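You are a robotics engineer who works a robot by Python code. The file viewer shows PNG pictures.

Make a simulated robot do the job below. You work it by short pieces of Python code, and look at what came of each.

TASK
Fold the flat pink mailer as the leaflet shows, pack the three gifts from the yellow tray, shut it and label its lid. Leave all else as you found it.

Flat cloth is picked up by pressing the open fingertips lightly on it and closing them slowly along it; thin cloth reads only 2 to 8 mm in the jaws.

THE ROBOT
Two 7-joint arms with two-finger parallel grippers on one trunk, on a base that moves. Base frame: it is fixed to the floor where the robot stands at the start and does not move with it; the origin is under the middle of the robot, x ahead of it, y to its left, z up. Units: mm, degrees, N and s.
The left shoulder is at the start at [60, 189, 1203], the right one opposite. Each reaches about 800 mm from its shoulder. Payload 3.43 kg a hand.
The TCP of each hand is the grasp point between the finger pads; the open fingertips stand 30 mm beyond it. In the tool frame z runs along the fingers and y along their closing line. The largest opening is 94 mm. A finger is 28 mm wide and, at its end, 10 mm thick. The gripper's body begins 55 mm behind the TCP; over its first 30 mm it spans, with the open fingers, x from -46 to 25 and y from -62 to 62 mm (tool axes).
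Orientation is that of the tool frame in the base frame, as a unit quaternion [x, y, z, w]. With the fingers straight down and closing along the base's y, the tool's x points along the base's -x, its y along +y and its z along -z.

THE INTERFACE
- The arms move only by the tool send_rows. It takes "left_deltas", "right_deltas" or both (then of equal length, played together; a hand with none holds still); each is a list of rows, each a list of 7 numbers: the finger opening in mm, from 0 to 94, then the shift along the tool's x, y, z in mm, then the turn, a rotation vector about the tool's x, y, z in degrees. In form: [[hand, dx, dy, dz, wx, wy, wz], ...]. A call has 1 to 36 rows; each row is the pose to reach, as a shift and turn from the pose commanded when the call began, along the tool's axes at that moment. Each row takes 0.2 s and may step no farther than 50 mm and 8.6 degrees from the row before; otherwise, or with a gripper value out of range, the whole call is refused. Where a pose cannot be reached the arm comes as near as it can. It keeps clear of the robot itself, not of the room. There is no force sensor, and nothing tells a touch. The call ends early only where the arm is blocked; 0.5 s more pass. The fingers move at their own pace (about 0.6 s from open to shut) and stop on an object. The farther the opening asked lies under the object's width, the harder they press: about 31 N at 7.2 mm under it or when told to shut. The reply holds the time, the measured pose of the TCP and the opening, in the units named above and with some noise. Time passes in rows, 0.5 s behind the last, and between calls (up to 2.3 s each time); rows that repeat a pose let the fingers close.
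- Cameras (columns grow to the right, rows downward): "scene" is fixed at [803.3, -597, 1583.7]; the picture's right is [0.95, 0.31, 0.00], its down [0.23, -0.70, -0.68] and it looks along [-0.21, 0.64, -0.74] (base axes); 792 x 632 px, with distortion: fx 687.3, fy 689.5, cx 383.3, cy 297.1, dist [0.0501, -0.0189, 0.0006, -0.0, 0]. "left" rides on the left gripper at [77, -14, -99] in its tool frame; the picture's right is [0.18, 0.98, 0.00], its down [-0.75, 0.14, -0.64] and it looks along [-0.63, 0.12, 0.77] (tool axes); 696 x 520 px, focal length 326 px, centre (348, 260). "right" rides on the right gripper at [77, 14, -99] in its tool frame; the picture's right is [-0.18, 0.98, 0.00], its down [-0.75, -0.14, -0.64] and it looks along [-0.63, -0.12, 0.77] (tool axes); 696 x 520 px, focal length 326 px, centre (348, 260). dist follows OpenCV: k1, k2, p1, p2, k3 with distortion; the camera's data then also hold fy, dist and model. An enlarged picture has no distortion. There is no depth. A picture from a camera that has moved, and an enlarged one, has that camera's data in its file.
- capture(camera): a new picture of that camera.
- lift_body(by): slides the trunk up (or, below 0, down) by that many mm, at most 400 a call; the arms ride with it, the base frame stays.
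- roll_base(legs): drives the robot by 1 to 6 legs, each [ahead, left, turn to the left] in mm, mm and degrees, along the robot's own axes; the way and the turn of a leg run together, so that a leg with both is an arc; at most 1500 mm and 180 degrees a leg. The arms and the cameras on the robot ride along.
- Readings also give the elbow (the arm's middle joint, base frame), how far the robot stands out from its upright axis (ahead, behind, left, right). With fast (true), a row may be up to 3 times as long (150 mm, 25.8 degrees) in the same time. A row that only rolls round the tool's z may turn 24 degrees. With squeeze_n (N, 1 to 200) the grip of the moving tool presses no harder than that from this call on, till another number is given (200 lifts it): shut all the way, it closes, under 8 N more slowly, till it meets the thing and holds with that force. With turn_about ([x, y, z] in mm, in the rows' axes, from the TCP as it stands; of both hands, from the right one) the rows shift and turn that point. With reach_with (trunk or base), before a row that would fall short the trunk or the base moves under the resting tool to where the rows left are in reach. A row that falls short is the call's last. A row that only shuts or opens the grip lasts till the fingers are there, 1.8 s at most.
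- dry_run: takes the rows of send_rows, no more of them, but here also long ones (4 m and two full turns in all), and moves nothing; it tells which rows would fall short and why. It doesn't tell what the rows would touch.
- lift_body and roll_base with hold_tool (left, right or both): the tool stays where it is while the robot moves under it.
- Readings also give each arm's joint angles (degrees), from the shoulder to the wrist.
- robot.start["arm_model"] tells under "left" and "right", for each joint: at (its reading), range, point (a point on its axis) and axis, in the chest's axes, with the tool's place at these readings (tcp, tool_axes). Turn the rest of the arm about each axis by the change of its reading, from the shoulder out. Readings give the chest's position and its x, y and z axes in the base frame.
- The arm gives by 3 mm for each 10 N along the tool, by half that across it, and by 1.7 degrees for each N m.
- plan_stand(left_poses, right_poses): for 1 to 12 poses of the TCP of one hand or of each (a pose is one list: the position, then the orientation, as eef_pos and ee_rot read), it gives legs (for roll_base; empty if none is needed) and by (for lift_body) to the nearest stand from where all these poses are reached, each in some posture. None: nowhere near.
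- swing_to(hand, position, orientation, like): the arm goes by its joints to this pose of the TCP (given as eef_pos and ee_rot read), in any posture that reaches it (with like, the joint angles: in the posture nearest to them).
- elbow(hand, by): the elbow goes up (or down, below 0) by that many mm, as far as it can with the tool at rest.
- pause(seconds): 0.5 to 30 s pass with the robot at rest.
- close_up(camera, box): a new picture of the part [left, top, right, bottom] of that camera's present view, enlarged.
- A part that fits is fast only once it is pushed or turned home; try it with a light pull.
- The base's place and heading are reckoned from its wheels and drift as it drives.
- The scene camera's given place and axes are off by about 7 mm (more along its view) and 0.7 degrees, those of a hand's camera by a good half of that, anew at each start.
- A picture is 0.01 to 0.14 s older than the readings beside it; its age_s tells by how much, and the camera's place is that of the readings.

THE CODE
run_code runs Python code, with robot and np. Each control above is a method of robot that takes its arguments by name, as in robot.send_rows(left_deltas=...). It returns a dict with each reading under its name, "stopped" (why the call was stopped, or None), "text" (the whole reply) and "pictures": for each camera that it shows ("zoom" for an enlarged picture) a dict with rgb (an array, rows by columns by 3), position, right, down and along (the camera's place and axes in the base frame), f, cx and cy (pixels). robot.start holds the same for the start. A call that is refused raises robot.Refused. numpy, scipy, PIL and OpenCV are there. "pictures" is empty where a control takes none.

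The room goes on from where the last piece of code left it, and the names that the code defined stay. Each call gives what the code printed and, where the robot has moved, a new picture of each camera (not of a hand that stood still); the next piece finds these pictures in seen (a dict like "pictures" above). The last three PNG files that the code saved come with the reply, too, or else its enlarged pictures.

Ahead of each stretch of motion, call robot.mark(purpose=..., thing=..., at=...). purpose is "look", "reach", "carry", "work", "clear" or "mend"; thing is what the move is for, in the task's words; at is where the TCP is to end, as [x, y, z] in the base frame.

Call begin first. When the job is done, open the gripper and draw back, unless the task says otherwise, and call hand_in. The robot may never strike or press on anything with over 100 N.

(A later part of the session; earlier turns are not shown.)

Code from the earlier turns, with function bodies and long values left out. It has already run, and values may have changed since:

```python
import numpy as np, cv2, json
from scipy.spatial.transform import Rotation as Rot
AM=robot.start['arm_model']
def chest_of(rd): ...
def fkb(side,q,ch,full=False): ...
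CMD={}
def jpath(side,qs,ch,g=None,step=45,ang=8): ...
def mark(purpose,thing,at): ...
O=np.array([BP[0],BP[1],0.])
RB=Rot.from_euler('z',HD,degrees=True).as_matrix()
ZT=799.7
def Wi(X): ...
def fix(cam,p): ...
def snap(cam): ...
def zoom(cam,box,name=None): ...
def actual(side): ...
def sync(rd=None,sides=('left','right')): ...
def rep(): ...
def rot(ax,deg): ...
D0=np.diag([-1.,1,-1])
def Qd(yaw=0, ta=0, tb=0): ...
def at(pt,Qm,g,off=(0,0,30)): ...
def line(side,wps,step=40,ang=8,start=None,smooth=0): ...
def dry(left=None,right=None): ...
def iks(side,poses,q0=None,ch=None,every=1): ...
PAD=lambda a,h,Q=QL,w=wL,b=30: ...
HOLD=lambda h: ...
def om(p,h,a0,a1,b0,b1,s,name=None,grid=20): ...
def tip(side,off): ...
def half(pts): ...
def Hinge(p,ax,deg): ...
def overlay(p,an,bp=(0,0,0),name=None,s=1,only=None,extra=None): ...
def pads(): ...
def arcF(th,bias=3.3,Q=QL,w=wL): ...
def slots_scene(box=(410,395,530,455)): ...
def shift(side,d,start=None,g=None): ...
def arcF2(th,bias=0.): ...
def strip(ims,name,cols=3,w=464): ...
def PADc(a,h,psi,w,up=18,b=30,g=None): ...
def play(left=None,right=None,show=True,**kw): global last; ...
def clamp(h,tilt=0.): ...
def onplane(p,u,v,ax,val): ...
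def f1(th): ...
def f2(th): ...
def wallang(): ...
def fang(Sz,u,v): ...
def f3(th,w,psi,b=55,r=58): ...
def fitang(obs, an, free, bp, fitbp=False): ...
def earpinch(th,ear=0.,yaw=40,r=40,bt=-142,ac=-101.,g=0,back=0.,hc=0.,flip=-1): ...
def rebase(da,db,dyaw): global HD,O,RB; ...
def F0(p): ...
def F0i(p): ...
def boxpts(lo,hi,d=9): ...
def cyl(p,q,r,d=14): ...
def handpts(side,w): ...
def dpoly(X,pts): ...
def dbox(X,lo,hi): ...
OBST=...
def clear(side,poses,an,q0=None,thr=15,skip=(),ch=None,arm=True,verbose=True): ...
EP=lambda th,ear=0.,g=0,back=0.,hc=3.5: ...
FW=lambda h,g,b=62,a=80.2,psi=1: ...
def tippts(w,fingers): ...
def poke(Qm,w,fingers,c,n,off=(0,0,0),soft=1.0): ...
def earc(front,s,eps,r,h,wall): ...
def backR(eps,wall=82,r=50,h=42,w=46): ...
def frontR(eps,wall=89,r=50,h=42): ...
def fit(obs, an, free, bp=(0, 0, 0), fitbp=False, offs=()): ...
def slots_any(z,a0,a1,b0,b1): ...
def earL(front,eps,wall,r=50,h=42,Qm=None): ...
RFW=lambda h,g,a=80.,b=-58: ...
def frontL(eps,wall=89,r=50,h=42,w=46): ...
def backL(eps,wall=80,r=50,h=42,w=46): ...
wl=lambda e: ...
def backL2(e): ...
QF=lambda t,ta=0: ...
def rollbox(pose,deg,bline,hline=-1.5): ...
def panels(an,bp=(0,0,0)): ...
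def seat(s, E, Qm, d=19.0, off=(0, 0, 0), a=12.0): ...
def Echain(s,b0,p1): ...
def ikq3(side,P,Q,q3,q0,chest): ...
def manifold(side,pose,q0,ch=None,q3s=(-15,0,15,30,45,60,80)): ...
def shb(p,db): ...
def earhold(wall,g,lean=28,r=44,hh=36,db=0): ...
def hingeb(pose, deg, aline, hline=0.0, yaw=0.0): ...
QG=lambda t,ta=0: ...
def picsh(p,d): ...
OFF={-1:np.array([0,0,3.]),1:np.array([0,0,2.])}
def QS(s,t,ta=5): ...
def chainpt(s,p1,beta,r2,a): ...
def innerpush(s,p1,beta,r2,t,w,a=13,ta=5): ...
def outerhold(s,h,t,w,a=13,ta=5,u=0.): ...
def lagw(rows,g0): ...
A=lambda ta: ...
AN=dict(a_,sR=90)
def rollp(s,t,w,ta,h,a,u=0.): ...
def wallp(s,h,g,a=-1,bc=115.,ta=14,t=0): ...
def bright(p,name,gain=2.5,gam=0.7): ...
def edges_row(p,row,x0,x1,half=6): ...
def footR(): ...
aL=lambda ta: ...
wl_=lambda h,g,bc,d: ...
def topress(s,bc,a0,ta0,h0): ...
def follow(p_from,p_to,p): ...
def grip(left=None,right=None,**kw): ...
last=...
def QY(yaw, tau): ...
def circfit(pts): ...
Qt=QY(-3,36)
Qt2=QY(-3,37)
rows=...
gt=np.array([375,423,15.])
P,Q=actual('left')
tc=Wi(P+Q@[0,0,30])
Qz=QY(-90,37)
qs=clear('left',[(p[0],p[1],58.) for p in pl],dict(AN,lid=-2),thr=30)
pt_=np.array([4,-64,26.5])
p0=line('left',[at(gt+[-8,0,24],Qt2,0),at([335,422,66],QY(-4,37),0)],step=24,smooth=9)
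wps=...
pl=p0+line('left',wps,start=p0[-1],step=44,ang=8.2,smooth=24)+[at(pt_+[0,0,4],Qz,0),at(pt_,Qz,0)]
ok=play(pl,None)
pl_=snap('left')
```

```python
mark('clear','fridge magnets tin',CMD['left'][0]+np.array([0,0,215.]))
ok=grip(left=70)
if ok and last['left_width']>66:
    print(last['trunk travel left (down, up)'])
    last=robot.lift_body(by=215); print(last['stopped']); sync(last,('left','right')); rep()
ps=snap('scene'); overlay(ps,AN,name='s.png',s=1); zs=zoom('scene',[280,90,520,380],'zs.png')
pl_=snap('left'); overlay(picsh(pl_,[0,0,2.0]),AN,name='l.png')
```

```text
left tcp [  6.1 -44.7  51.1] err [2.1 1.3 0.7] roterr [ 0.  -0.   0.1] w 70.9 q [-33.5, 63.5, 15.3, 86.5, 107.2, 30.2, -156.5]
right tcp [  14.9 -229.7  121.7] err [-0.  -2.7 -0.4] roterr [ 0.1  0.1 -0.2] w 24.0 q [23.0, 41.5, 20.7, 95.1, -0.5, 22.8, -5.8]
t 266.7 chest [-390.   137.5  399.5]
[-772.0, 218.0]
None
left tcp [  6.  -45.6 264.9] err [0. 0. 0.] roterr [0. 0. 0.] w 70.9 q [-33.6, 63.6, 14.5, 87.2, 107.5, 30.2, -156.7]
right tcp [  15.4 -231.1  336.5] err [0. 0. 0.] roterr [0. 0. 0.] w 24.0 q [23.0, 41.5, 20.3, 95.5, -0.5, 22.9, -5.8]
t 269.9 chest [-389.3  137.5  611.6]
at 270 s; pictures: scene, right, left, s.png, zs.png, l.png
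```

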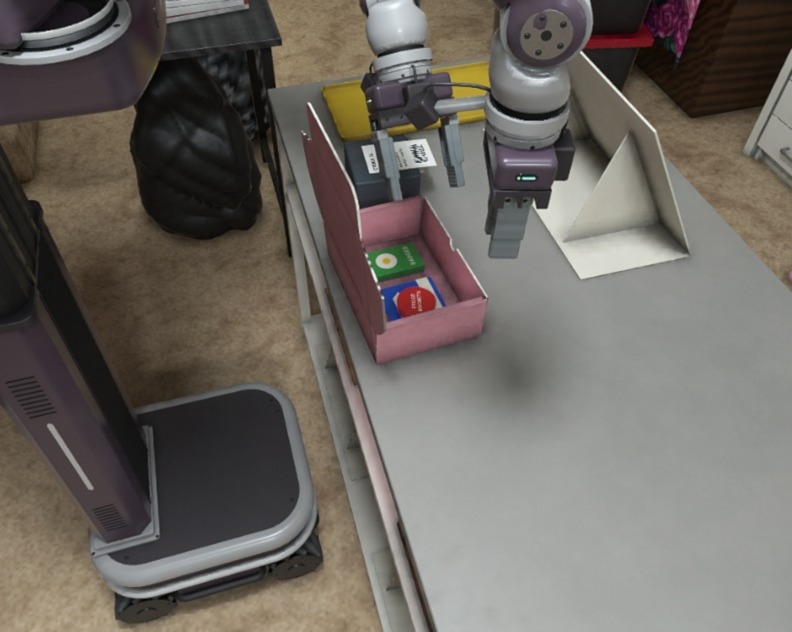

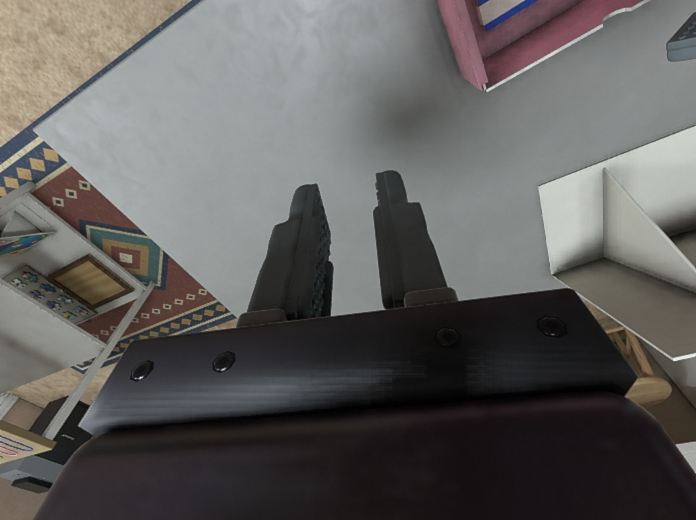

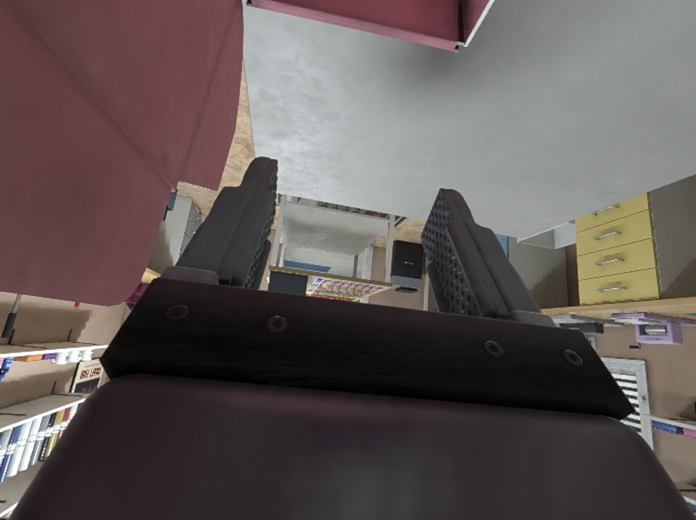

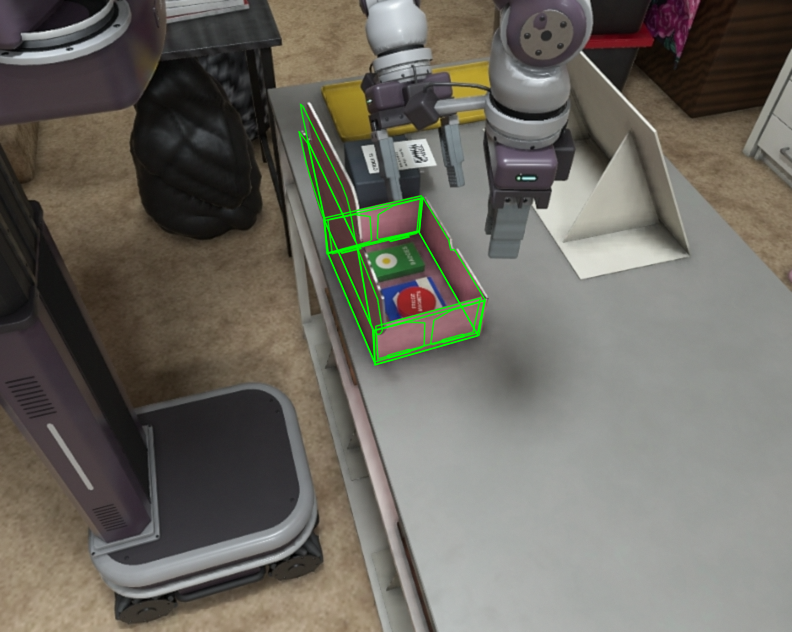

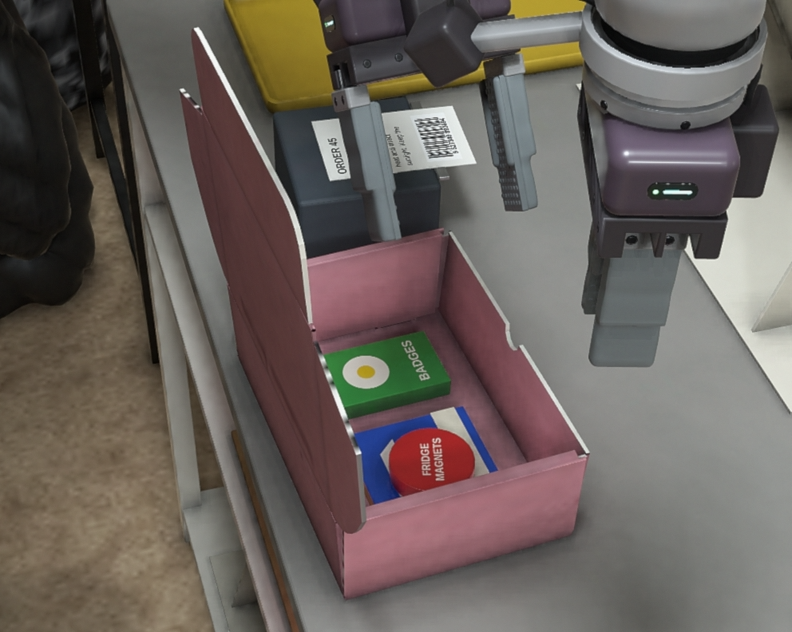

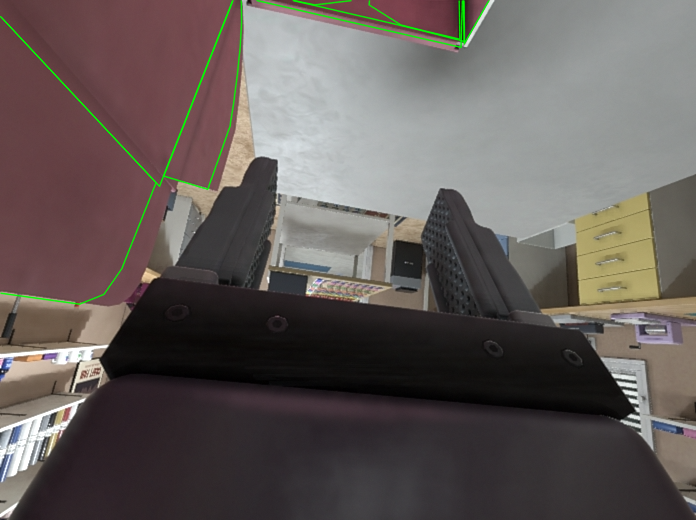

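```python
import inspect
ps=snap('scene'); pl_=snap('left'); pr_=snap('right')
from PIL import Image
Image.fromarray(ps['rgb']).save('s.png')
Image.fromarray(pl_['rgb']).save('l.png')
Image.fromarray(pr_['rgb']).save('r.png')
```

```text
at 270 s; pictures: s.png, l.png, r.png
```

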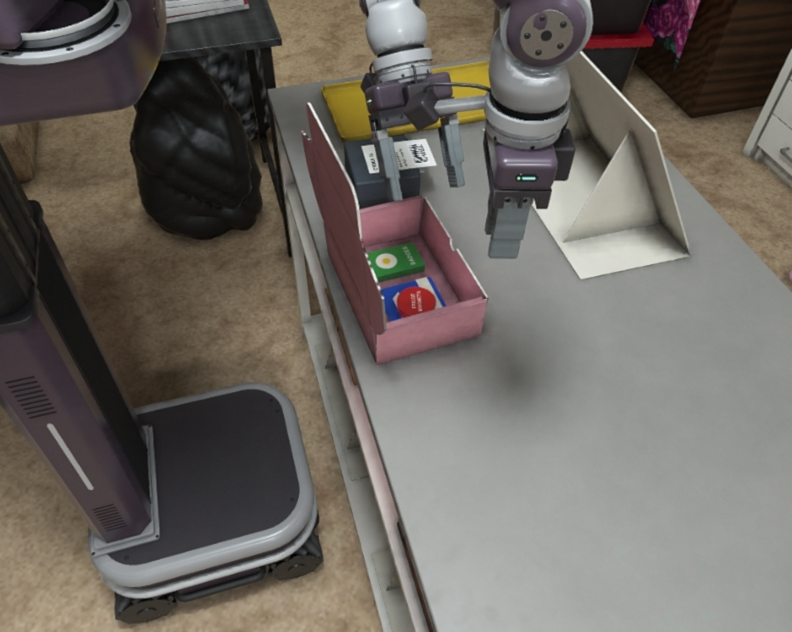

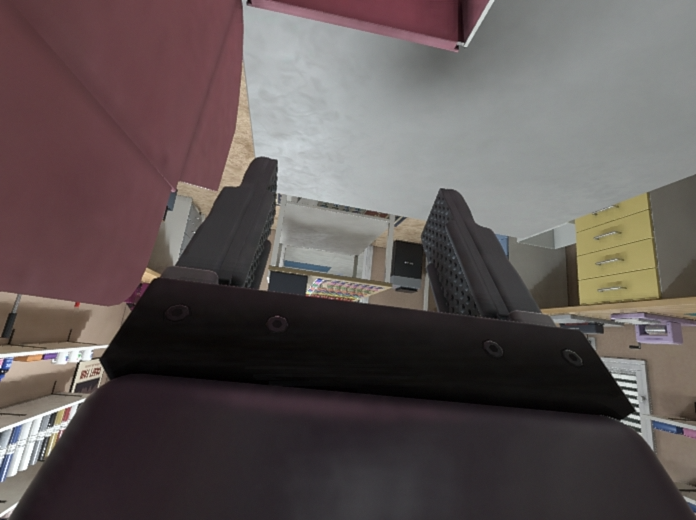

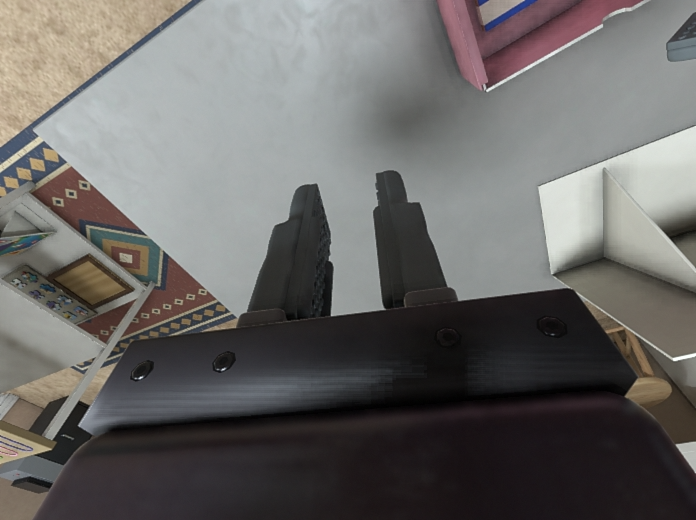

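```python
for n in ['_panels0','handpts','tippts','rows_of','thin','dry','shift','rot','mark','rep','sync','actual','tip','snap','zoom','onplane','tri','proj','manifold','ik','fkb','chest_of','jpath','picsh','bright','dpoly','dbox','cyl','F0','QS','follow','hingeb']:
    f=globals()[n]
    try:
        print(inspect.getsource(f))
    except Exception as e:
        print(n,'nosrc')
print(OBST); print(RB,O,ZT,D0)
for k,v in panels(AN).items(): 
    if k in('lid','t','dL','dR','b','f'): print(k,v.round(1).tolist())
```

```text
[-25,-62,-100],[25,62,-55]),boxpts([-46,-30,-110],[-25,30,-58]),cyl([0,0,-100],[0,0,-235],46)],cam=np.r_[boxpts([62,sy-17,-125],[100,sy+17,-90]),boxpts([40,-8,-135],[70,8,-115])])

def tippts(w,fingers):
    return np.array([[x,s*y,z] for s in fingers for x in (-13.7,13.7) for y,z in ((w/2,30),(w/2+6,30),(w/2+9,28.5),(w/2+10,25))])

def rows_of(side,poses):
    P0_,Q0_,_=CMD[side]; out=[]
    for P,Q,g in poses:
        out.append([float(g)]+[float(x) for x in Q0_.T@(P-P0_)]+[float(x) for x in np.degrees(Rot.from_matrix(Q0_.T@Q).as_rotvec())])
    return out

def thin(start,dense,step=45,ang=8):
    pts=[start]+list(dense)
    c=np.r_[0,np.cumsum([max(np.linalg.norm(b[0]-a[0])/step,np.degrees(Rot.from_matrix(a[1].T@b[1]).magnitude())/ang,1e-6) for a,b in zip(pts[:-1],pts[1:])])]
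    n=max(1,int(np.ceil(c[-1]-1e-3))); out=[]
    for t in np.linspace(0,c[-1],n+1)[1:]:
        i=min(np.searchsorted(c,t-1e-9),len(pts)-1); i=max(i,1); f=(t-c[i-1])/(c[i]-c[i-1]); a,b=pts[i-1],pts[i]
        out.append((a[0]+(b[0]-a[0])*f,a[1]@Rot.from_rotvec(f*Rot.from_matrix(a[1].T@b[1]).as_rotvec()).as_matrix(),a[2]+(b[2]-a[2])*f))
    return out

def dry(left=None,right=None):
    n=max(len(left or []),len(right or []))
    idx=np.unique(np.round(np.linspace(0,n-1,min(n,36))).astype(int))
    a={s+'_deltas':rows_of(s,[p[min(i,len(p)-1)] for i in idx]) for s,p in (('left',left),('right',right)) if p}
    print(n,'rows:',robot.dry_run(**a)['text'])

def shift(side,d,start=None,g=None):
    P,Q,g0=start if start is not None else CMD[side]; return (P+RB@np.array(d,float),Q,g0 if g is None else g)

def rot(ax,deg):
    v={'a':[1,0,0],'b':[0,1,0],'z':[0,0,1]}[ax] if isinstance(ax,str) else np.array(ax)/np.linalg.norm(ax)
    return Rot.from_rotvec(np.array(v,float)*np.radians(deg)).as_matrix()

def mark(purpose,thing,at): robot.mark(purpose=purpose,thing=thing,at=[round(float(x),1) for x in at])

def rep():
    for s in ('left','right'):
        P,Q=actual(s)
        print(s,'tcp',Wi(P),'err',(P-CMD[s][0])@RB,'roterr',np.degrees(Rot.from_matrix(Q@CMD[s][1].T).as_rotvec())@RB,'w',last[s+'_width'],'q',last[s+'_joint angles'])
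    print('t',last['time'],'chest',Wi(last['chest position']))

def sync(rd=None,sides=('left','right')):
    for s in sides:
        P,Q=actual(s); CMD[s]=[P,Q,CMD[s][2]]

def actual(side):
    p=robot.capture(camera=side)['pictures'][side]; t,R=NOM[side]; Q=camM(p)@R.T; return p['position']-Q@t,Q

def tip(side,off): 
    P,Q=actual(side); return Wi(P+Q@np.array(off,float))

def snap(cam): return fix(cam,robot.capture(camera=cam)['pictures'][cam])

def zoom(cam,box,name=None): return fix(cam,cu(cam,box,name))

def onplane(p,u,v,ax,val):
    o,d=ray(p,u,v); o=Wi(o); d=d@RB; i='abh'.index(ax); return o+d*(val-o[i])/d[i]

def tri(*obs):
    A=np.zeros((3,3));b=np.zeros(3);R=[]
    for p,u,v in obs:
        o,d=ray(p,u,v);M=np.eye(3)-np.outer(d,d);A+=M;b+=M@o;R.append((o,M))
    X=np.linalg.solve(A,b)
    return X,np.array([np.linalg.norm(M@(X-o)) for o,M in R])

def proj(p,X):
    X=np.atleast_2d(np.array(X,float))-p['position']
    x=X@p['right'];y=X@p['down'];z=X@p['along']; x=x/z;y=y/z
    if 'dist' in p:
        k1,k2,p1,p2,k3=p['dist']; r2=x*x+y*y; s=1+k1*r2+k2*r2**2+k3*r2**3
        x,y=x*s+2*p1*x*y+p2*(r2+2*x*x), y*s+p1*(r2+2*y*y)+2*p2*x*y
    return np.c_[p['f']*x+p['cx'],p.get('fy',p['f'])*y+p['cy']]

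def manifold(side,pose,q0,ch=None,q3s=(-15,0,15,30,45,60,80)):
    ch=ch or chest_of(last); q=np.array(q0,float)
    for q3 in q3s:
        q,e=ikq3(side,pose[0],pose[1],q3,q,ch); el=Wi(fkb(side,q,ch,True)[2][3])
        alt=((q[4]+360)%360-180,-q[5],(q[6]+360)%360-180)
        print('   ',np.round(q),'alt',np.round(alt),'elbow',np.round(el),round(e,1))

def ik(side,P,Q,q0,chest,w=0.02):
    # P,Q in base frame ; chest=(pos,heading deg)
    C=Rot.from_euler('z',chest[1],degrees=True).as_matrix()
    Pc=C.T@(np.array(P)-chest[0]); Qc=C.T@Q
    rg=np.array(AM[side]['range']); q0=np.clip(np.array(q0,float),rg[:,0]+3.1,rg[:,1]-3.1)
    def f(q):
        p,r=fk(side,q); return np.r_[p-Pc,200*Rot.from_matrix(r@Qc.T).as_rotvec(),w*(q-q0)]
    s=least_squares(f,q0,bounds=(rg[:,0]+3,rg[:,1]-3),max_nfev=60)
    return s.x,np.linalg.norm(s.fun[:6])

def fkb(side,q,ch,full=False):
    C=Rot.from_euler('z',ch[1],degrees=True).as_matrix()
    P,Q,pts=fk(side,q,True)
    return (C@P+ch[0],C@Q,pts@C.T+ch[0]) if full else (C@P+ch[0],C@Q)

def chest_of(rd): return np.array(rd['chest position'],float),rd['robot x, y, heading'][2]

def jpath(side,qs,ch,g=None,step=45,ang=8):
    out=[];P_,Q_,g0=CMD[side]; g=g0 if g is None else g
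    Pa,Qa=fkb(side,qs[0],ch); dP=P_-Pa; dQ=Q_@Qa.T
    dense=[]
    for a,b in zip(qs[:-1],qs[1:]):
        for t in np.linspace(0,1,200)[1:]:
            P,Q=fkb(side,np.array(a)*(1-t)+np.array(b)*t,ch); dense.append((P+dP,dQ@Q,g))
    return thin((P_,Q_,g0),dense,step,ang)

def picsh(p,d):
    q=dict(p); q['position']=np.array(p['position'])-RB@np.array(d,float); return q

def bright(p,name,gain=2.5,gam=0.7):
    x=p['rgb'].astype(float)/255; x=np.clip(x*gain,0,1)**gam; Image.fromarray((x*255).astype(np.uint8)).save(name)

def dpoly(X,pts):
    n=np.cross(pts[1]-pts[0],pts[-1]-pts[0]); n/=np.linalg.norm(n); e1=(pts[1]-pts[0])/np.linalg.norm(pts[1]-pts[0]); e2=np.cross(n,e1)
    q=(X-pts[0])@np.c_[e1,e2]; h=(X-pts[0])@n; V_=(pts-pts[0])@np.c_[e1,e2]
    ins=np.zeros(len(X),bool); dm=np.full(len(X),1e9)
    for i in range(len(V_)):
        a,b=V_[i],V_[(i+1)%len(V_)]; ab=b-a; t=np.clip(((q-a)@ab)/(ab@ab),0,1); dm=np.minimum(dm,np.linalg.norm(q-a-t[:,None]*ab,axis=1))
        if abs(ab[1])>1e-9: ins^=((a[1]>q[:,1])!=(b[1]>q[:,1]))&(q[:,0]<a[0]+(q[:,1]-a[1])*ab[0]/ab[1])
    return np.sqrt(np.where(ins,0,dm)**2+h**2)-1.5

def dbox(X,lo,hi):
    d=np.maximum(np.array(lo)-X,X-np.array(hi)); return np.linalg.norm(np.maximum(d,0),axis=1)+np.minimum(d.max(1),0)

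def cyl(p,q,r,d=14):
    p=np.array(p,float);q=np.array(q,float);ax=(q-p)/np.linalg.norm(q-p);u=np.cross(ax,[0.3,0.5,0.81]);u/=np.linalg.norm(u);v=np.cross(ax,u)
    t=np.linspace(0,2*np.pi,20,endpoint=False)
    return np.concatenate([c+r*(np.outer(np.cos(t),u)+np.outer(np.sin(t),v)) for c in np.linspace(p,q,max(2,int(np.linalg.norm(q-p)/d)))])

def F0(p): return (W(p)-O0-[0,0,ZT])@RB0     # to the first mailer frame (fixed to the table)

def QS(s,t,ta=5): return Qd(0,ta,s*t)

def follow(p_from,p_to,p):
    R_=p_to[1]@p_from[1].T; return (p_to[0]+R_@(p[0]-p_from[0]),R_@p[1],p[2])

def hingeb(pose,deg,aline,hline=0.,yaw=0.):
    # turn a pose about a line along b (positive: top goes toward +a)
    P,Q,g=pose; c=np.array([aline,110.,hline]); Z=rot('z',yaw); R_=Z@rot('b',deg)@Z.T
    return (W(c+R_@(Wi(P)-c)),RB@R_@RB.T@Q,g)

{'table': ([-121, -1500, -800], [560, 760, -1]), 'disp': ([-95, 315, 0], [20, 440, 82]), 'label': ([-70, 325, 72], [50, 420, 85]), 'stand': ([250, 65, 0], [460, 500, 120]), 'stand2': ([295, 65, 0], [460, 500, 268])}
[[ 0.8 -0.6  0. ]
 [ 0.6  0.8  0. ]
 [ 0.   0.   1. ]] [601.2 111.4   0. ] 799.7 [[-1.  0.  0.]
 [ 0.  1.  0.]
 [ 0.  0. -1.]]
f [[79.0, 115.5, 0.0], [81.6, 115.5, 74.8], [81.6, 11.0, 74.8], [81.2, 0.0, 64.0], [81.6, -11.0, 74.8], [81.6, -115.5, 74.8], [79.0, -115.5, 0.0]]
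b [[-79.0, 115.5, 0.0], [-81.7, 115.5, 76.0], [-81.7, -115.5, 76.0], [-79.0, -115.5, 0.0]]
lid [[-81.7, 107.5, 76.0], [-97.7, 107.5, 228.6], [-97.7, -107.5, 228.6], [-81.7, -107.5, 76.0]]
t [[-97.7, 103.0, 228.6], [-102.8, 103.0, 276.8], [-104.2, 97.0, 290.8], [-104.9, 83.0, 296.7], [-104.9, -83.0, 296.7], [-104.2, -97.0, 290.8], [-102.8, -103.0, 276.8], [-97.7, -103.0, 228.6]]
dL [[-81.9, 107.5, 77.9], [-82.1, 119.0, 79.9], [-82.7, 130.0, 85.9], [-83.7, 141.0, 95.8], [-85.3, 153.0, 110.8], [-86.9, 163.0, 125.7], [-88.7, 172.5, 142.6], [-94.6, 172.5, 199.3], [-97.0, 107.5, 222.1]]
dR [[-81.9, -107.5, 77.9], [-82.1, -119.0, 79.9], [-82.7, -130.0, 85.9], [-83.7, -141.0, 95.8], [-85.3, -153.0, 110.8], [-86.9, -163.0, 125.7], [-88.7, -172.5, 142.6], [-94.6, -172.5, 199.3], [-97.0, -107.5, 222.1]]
at 270 s; pictures: none, as the robot has not moved
```

```python
zs=zoom('scene',[270,80,510,380],'zs.png')
AN['lid']=-2
overlay(zs,AN,name='o1.png',only=['lid','t','dL','dR','b','f','sL','sR'])
overlay(pl_,AN,name='o2.png',s=1.5,only=['lid','t','dL','dR','b','f','sL','sR'])
print(zs['rgb'].shape)
```

```text
(632, 792, 3)
at 270 s; pictures: zs.png, o1.png, o2.png
```

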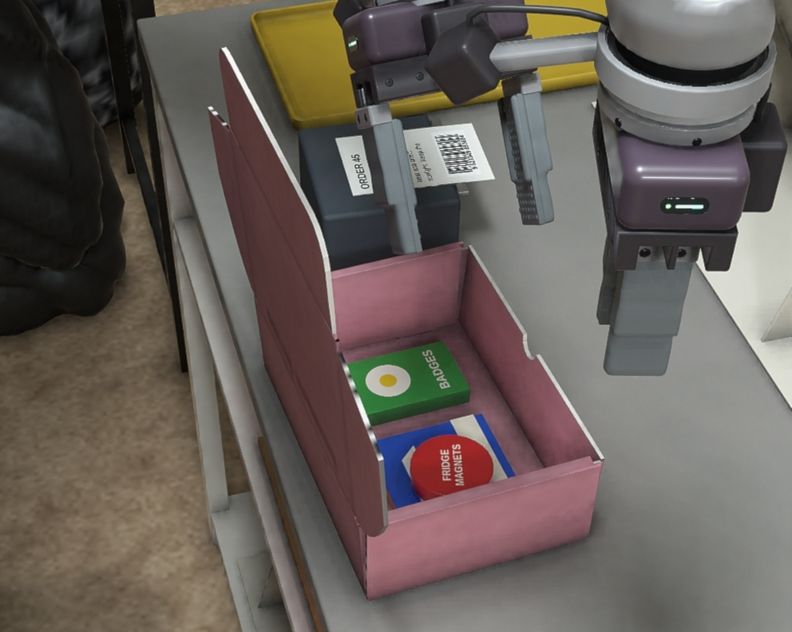

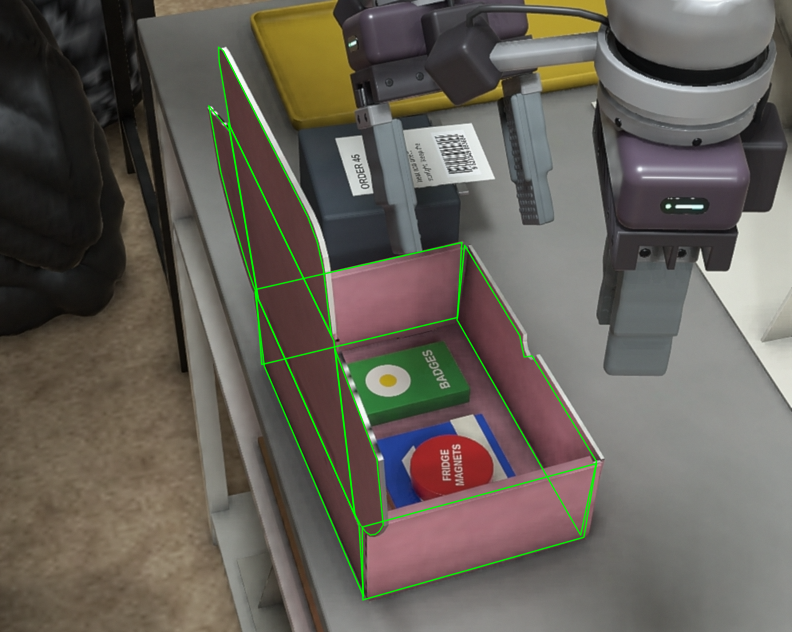

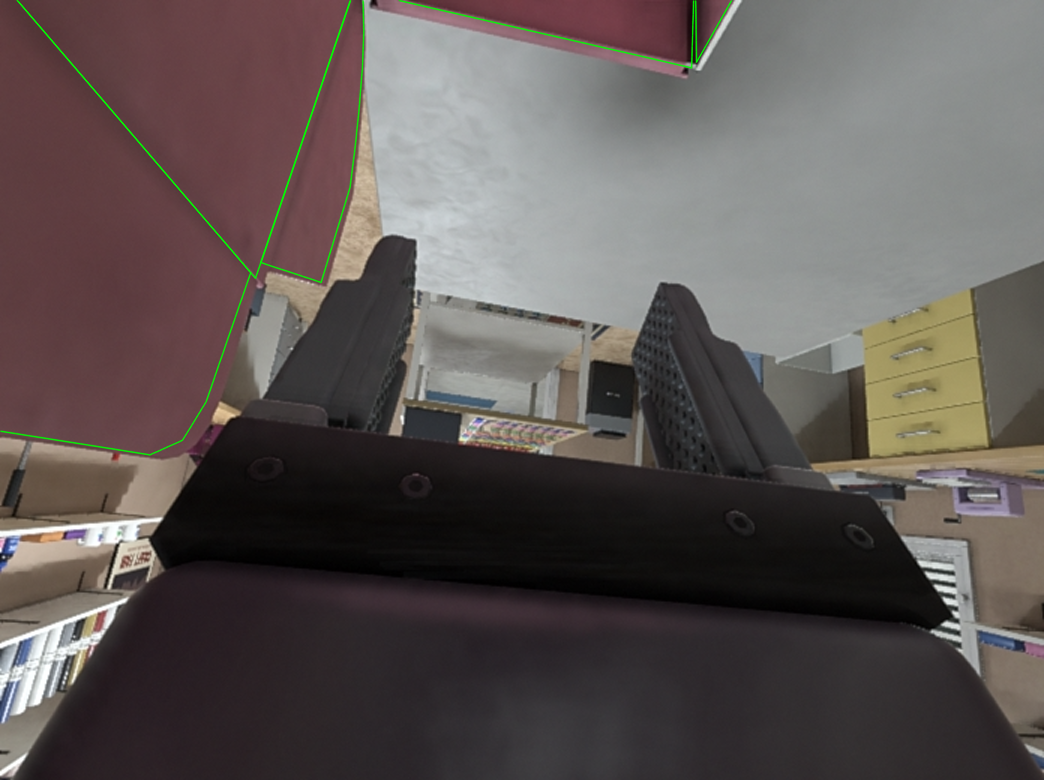

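```python
EB=np.array([0,1.,0])
def LF(al,H=(-81.7,0,76.)):
    r=np.radians(al); return np.array(H,float),np.array([np.cos(r),0,np.sin(r)]),np.array([np.sin(r),0,-np.cos(r)])
def anl(al,th=0,t=0,thL=None):
    a=dict(AN); a.update(lid=180-a['b']-al,dR=th,dL=th if thL is None else thL,t=t); return a
BO=np.array([0,-1.,0])
def flappose(s,al,th,w,x=112,d=46,lean=8):
    H,ex,ed=LF(al); t=np.radians(th); l=np.radians(lean); er=s*EB*np.cos(t)+ed*np.sin(t)
    z=-(ex*np.cos(l)+er*np.sin(l)); xx=-(er*np.cos(l)-ex*np.sin(l)); Qm=np.c_[xx,np.cross(z,xx),z]
    return at(H+BO+x*ex+s*107.5*EB+d*er+OFF[s],Qm,w)
SN={1:'left',-1:'right'}
preL=flappose(1,94,0,36,x=146,d=50); preR=flappose(-1,94,0,36,x=146,d=50)
print(Wi(preL[0]),Wi(preR[0]))
pL=line('left',[at((0,60,262),QY(-30,22),56),at((-25,150,262),Qd(35,0,4),44),flappose(1,94,0,36,x=176,d=54),preL],step=45,ang=12.5,smooth=40)
pR=line('right',[flappose(-1,94,0,36,x=182,d=56),preR],step=40,ang=8,smooth=25)
qL=clear('left',pL,anl(94),thr=25); qR=clear('right',pR,anl(94),thr=25)
ths=np.arange(0,113,7)
dL=[flappose(1,94,t,0) for t in ths]; dR=[flappose(-1,94,t,0) for t in ths]
qL2=clear('left',dL,[anl(94,t) for t in ths],q0=qL[-1],thr=25,skip=('dL',)); qR2=clear('right',dR,[anl(94,t) for t in ths],q0=qR[-1],thr=25,skip=('dR',))
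print(np.round(qL2[::4]),np.round(qR2[::4]),sep='\n')
from scipy.spatial import cKDTree
def armpts(side,pose,q,ch=None):
    ch=ch or chest_of(last); P,Q,g=pose; parts=[v@Q.T+P for v in handpts(side,g).values()]; pts=fkb(side,q,ch,True)[2]
    return Wi(np.concatenate(parts+[cyl(pts[5],pts[4],50),cyl(pts[4],pts[3],55),cyl(pts[3],pts[2],60)]))
def gap(pl,ql,pr,qr):
    n=max(len(pl),len(pr)); out=[]
    for i in range(n):
        a,b=min(i,len(pl)-1),min(i,len(pr)-1)
        out.append(cKDTree(armpts('left',pl[a],ql[a])).query(armpts('right',pr[b],qr[b]))[0].min())
    return np.round(out)
print(gap(pL,qL,pR,qR)); print(gap(dL,qL2,dR,qR2))
```

```text
[-94.  160.7 253.3] [ -94.  -162.7  254.3]
left 16 rows; near: {('body', 't'): (23.6, 1), ('cam', 't'): (20.1, 1), ('fing', 'dL'): (21.6, 15)} ('q end', array([-28.6,  18.4,  72.8,  87.4, 142.1,   7.7, -20.2]), 'max dq', array([ 3. , 22.9, 42.6, 26.3, 49.3, 13.7, 58.3]))
right 10 rows; near: {('fing', 'dR'): (22.6, 9)} ('q end', array([26.6, 21.8, 68.6, 85.5, 61.7, 10.1, -1.8]), 'max dq', array([ 1. ,  4.7, 10.6, 10.4,  9.1,  2.2,  4.2]))
left 17 rows; near: {('cam', 't'): (18.0, 13), ('body', 't'): (6.0, 16), ('fing', 'lid'): (24.1, 16)} ('q end', array([-37. ,  75. , -10.8, 109.2,   0.1,  11.3,  18.5]), 'max dq', array([ 1.4,  6.4, 12.1,  5.3, 23.1,  1.4, 17.2]))
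right 17 rows; near: {('cam', 't'): (19.0, 13), ('body', 't'): (6.1, 16), ('fing', 'lid'): (24.1, 16)} ('q end', array([  0.9,  40. ,  51.4,  85.1, -25.7,   7.5,  -0.8]), 'max dq', array([1.7, 2.7, 4.2, 1.8, 7.3, 0.4, 2. ]))
[[-29.  24.  77.  78. 145.   8. -22.]
 [-27.  38.  55.  87. 121.   7. -29.]
 [-28.  57.  22. 102.  95.   5. -30.]
 [-32.  73.  -9. 113.  29.   6.  13.]
 [-37.  75. -11. 109.   0.  11.  18.]]
[[ 26.  26.  75.  75.  65.  10.  -4.]
 [ 21.  36.  58.  82.  46.   9.  -8.]
 [ 14.  43.  46.  88.  25.   8.  -9.]
 [  8.  46.  40.  91.   0.   7.  -5.]
 [  1.  40.  51.  85. -26.   8.  -1.]]
[135. 140. 134. 128. 124. 128. 136. 140. 150. 152. 151. 147. 145. 147. 152. 150.]
[142. 135. 130. 125. 122. 120. 120. 121. 123. 127. 121. 109.  99.  88.  67.  49.  33.]
at 270 s; pictures: none, as the robot has not moved
```

```python
print(np.round(qL)); print(np.round(qR))
print(AM['left']['range']); print(np.round(AM['left']['axis'],2)); print(np.round(AM['left']['point']), AM['left']['at'])
dry(pL,pR)
dry(pL+dL[::2],pR+[pR[-1]]*6+dR[::2])
manifold('left',dL[0],qL[-1]); manifold('left',dL[-1],qL2[-1])
```

```text
[[ -34.   58.   20.   92.  123.   27. -161.]
 [ -35.   52.   25.   95.  139.   25. -166.]
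 [ -36.   45.   32.   95.  155.   21. -169.]
 [ -37.   23.   70.   69.  161.    8. -163.]
 [ -38.   10.   92.   51.  144.   -6. -135.]
 [ -37.    9.   90.   55.  151.   -9. -131.]
 [ -35.   10.   86.   59.  160.  -11. -131.]
 [ -33.   19.   68.   75.  161.   -8. -122.]
 [ -30.   34.   40.   96.  161.   -2. -113.]
 [ -27.   57.   -3.  122.  134.    2.  -78.]
 [ -25.   61.  -11.  127.   84.    4.  -19.]
 [ -25.   44.   21.  113.  102.    5.  -25.]
 [ -25.   33.   39.  106.  113.    5.  -24.]
 [ -26.   25.   52.  101.  124.    6.  -22.]
 [ -27.   19.   63.   97.  134.    7.  -19.]
 [ -29.   18.   73.   87.  142.    8.  -20.]]
[[ 23.  41.  21.  97.   2.  22.  -1.]
 [ 23.  40.  23.  99.   5.  19.   3.]
 [ 24.  39.  24. 102.   9.  17.   6.]
 [ 24.  38.  26. 103.  15.  15.   8.]
 [ 25.  37.  29. 105.  22.  13.   8.]
 [ 26.  34.  34. 104.  31.  11.   6.]
 [ 26.  30.  41. 102.  40.  11.   4.]
 [ 27.  25.  50. 100.  48.  10.   2.]
 [ 28.  21.  58.  96.  56.  11.   2.]
 [ 27.  22.  69.  85.  62.  10.  -2.]]
[[-129.0, 129.0], [-18.0, 155.0], [-26.0, 95.0], [2.0, 147.0], [-164.0, 164.0], [-115.0, 55.0], [-172.0, 172.0]]
[[-0.  -0.   1. ]
 [-0.   1.   0. ]
 [-0.   1.   0. ]
 [-0.   1.   0. ]
 [-0.6 -0.   0.8]
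 [-0.   1.   0. ]
 [-0.  -0.   1. ]]
[[  58.  188.  -99.]
 [  58.  188.    1.]
 [ 174.  189.  109.]
 [ 328.  190.  160.]
 [ 407.  190.  110.]
 [ 514.  191.  -40.]
 [ 514.  191. -110.]] [0.27, 47.0, 12.6, 84.77, -0.01, 35.59, -0.27]
16 rows: every row is in reach
25 rows: every row is in reach
    [ -29.  179.  -15.  -95. -175. -104.  -56.] alt [  5. 104. 124.] elbow [-307.  314.  291.] 0.0
    [ -29.  171.    0. -102. -175. -103.  -56.] alt [  5. 103. 124.] elbow [-308.  315.  293.] 0.0
    [ -29.  164.   15. -109. -175. -101.  -56.] alt [  5. 101. 124.] elbow [-311.  317.  300.] 0.0
    [ -29.  158.   30. -114. -175.  -99.  -57.] alt [  5.  99. 123.] elbow [-316.  320.  313.] 0.0
    [ -29.  152.   45. -119. -175.  -95.  -57.] alt [  5.  95. 123.] elbow [-322.  324.  330.] 0.0
    [ -29.  146.   60. -123. -175.  -90.  -57.] alt [  5.  90. 123.] elbow [-328.  328.  353.] 0.0
    [ -29.  138.   80. -127. -175.  -82.  -58.] alt [  5.  82. 122.] elbow [-334.  331.  390.] 0.0
    [-37.  77. -15. 111.   0.  11.  18.] alt [-180.  -11. -162.] elbow [-83. 120. 692.] 0.0
    [-37.  70.   0. 103.   0.  12.  19.] alt [-180.  -12. -161.] elbow [-85. 121. 691.] 0.0
    [-37.  62.  15.  94.   0.  13.  19.] alt [-180.  -13. -161.] elbow [-90. 125. 689.] 0.0
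    [-37.  55.  30.  84.   0.  16.  19.] alt [-180.  -16. -161.] elbow [-99. 133. 685.] 0.0
    [-37.  47.  45.  73.   0.  20.  19.] alt [-180.  -20. -161.] elbow [-112.  144.  679.] 0.0
    [-37.  41.  60.  60.   0.  24.  19.] alt [-180.  -24. -161.] elbow [-128.  158.  670.] 0.0
    [-37.  34.  80.  38.   0.  33.  19.] alt [-180.  -33. -161.] elbow [-153.  179.  649.] 0.0
at 270 s; pictures: scene
```

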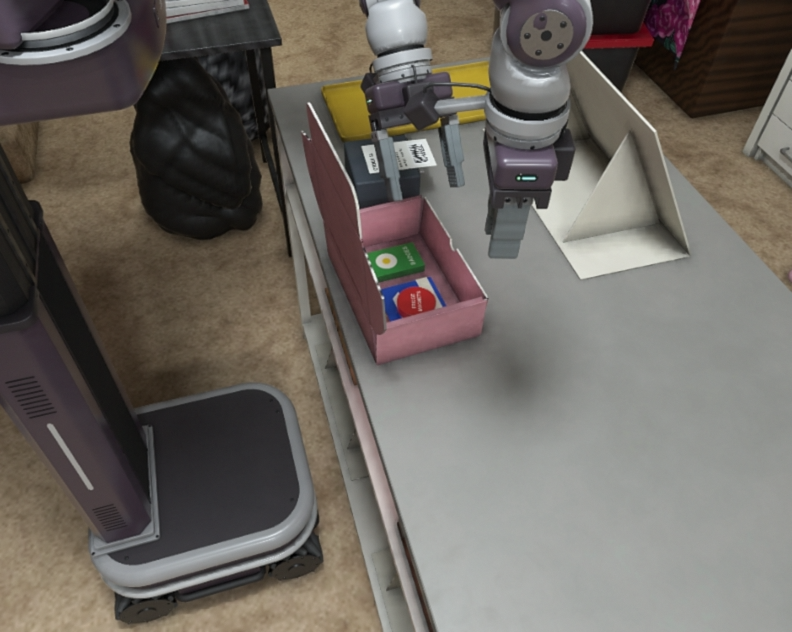

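```python
ch=chest_of(last); q0L=np.array(last['left_joint angles']); q0R=np.array(last['right_joint angles'])
def qat(side,pose,q3,qs):
    q,e=ikq3(side,pose[0],pose[1],q3,np.array(qs,float),ch); 
    if e>1: print('ik err',e)
    return q
hiL=flappose(1,94,0,36,x=180,d=56)
for q3 in (0,15,30): print(qat('left',hiL,q3,[-28,50,15,110,60,15,40]),qat('left',dL[0],q3,[-28,50,15,110,60,15,40]),qat('right',dR[0],q3,[26,50,15,110,60,15,0]))
q=[-28,50,15,110,60,15,40]
for p in dL[::2]: q=qat('left',p,15,q); print(np.round(q))
q=[26,50,15,110,60,15,0]
for p in dR[::2]: q=qat('right',p,15,q); print(np.round(q))
```

```text
[-27.7  56.4   0.  139.2 167.8  23.5 -47.5] [-29.1  70.    0.  129.3 -10.2 -27.2 131.7] [ 25.6  69.2   0.  126.  148.3  17.1 -89. ]
[-27.7  47.8  15.  130.8 166.8  21.7 -46.4] [-29.   61.8  15.  120.8 169.1  25.6 -47.6] [ 25.6  61.1  15.  117.5 145.3  15.7 -85.8]
[-27.7  38.7  30.  121.8 164.6  18.6 -44.2] [-29.   53.1  30.  111.5 167.9  22.8 -46.1] [ 25.6  52.6  30.  108.1 138.6  13.5 -78.9]
[-29.  62.  15. 121. 169.  26. -48.]
[-27.  61.  15. 118. 163.  20. -57.]
[-27.  61.  15. 114. 155.  14. -64.]
[-27.  60.  15. 110. 141.   9. -63.]
[-28.  60.  15. 106. 107.   6. -42.]
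[-30.  61.  15. 103.  52.   5.   1.]
[-32.  61.  15.  99.  22.   8.  19.]
[-34.  62.  15.  97.   8.  11.  22.]
[-37.  62.  15.  94.   0.  13.  19.]
[ 26.  61.  15. 117. 145.  16. -86.]
[ 23.  61.  15. 115. 137.  11. -88.]
[ 21.  60.  15. 112. 124.   8. -87.]
[ 18.  60.  15. 110. 107.   5. -80.]
[ 14.  60.  15. 109.  82.   3. -66.]
[ 11.  60.  15. 108.  50.   2. -45.]
[  8.  60.  15. 108.   1.   1.  -6.]
[  4.  60.  15. 109. -77.   2.  61.]
[   1.   60.   15.  110. -116.    4.   90.]
at 270 s; pictures: none, as the robot has not moved
```

```python
LEAN=12
ths=np.arange(0,113,8)
dL=[flappose(1,94,t,0,lean=LEAN) for t in ths]; dR=[flappose(-1,94,t,0,lean=LEAN) for t in ths]
def qseq(side,ps_,q3,q):
    out=[]
    for p in ps_: q=qat(side,p,q3,q); out.append(q)
    return np.array(out)
a=qseq('left',dL,20,[-28,60,20,115,160,22,-45]); b=qseq('right',dR,20,[26,60,20,115,140,15,-85])
print(np.c_[np.round(a),np.round(b)]); print(gap(dL,a,dR,b))
def along(p,d,g=None): return (p[0]+p[1][:,2]*d,p[1],p[2] if g is None else g)
hiL=along(dL[0],-66,36); hiR=along(dR[0],-66,36); preL=along(dL[0],-34,36); preR=along(dR[0],-34,36)
qhL=qat('left',hiL,20,a[0]); qhR=qat('right',hiR,20,b[0]); print(qhL,qhR,Wi(hiL[0]),Wi(preL[0]))
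viaL=qat('left',at((-20,150,262),Qd(20,0,20),44),20,(q0L+qhL)/2); print(viaL)
pL=jpath('left',[q0L,viaL,qhL],ch,g=36,step=45,ang=12.5); pR=jpath('right',[q0R,qhR],ch,g=36,step=45,ang=12.5)
print(np.round([Wi(p[0]) for p in pL])); print(np.round([Wi(p[0]) for p in pR]))
_=clear('left',pL,anl(94),thr=30,arm=False); _=clear('right',pR,anl(94),thr=30,arm=False)
```

```text
[[-26.  60.  20. 119. 162.  29. -45.  28.  59.  20. 112. 123.  15. -66.]
 [-25.  59.  20. 117. 157.  25. -49.  27.  58.  20. 110. 112.  12. -61.]
 [-24.  59.  20. 114. 152.  21. -52.  25.  58.  20. 108.  98.  10. -54.]
 [-23.  58.  20. 112. 144.  18. -52.  23.  58.  20. 107.  83.   9. -44.]
 [-24.  58.  20. 109. 134.  14. -50.  21.  58.  20. 105.  67.   9. -34.]
 [-24.  58.  20. 107. 119.  11. -42.  19.  58.  20. 104.  52.   9. -25.]
 [-25.  58.  20. 104.  98.  10. -28.  17.  58.  20. 102.  39.   9. -18.]
 [-25.  58.  20. 101.  74.   9. -11.  15.  58.  20. 102.  28.   9. -13.]
 [-27.  58.  20.  99.  52.  10.   4.  13.  58.  20. 101.  19.  10.  -9.]
 [-28.  59.  20.  96.  37.  12.  13.  11.  58.  20. 101.  10.  10.  -7.]
 [-29.  59.  20.  94.  26.  14.  17.   8.  58.  20. 101.   2.  10.  -4.]
 [-31.  60.  20.  92.  18.  16.  19.   6.  58.  20. 101.  -6.   9.  -2.]
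 [-33.  60.  20.  90.  12.  18.  18.   4.  58.  20. 102. -15.   9.   2.]
 [-34.  60.  20.  88.   7.  19.  17.   2.  58.  20. 102. -26.   8.   7.]
 [-36.  61.  20.  87.   3.  21.  15.  -0.  58.  20. 103. -40.   8.  15.]]
[161. 153. 146. 141. 137. 134. 133. 134. 136. 121. 107.  94.  71.  48.  27.]
[-23.5  46.5  20.  129.1 159.3  26.1 -43.9] [ 31.3  45.7  20.  119.2  95.5  12.1 -41.2] [-96.1 172.5 283.4] [-93.9 165.8 252.2]
[-13.4  46.7  20.  112.6 104.6  19.8 -67.4]
[[ 10. -22. 266.]
 [ 12.   2. 268.]
 [ 12.  25. 270.]
 [ 11.  48. 272.]
 [  9.  71. 275.]
 [  4.  94. 277.]
 [ -1. 116. 281.]
 [ -9. 137. 284.]
 [-17. 158. 288.]
 [-31. 158. 288.]
 [-45. 155. 287.]
 [-58. 155. 286.]
 [-71. 158. 284.]
 [-83. 164. 283.]
 [-95. 174. 283.]]
[[  -1. -210.  324.]
 [ -16. -194.  315.]
 [ -31. -184.  307.]
 [ -47. -178.  299.]
 [ -68. -175.  292.]
 [ -93. -173.  286.]]
left 15 rows; near: {} 
right 6 rows; near: {}
at 270 s; pictures: none, as the robot has not moved
```

```python
def resamp(st,rows,n):
    pts=[tuple(st)]+list(rows); out=[]
    for t in np.linspace(0,len(rows),n+1)[1:]:
        i=min(int(np.ceil(t-1e-9)),len(rows)); f=t-(i-1); a,b=pts[i-1],pts[i]
        out.append((a[0]+(b[0]-a[0])*f,a[1]@Rot.from_rotvec(f*Rot.from_matrix(a[1].T@b[1]).as_rotvec()).as_matrix(),a[2]+(b[2]-a[2])*f))
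    return out
PL=line('left',pL[:-1]+[along(dL[0],-58,36),preL],step=40,ang=12.5,smooth=15)
PR=line('right',pR[:-1]+[along(dR[0],-58,36),preR],step=20,ang=8,smooth=15)
print(len(PL),len(PR))
PR=resamp(CMD['right'],PR,len(PL))
_=clear('left',PL,anl(94),thr=20,arm=False); _=clear('right',PR,anl(94),thr=20,arm=False)
dry(PL,PR)
mark('reach',"the lid's two dust flaps",dR[0][0])
play(PL,PR,fast=True,squeeze_n=25)
pl_=snap('left'); pr_=snap('right'); zs=zoom('scene',[250,60,530,380])
K=['lid','t','dL','dR']
overlay(pl_,anl(94),bp=(0,0,0),name='o1.png',s=1.5,only=K); overlay(pr_,anl(94),name='o2.png',s=1.5,only=K); overlay(zs,anl(94),name='o3.png',only=K+list(pads()),extra=pads())
```

```text
15 11
left 15 rows; near: {} 
right 15 rows; near: {} 
15 rows: every row is in reach
left tcp [-91.7 166.1 253.4] err [2.2 0.3 1.2] roterr [0.  0.1 0. ] w 36.7 q [-24.8, 54.3, 19.1, 124.3, 161.0, 28.2, -44.7]
right tcp [ -92.1 -165.7  251. ] err [ 1.7  2.1 -2.2] roterr [-0.2  0.2  0.2] w 35.9 q [29.9, 32.7, 55.1, 92.2, 74.6, 12.4, -18.3]
t 274.1 chest [-389.7  138.5  615.2]
at 274 s; pictures: scene, right, left, o1.png, o2.png, o3.png
```

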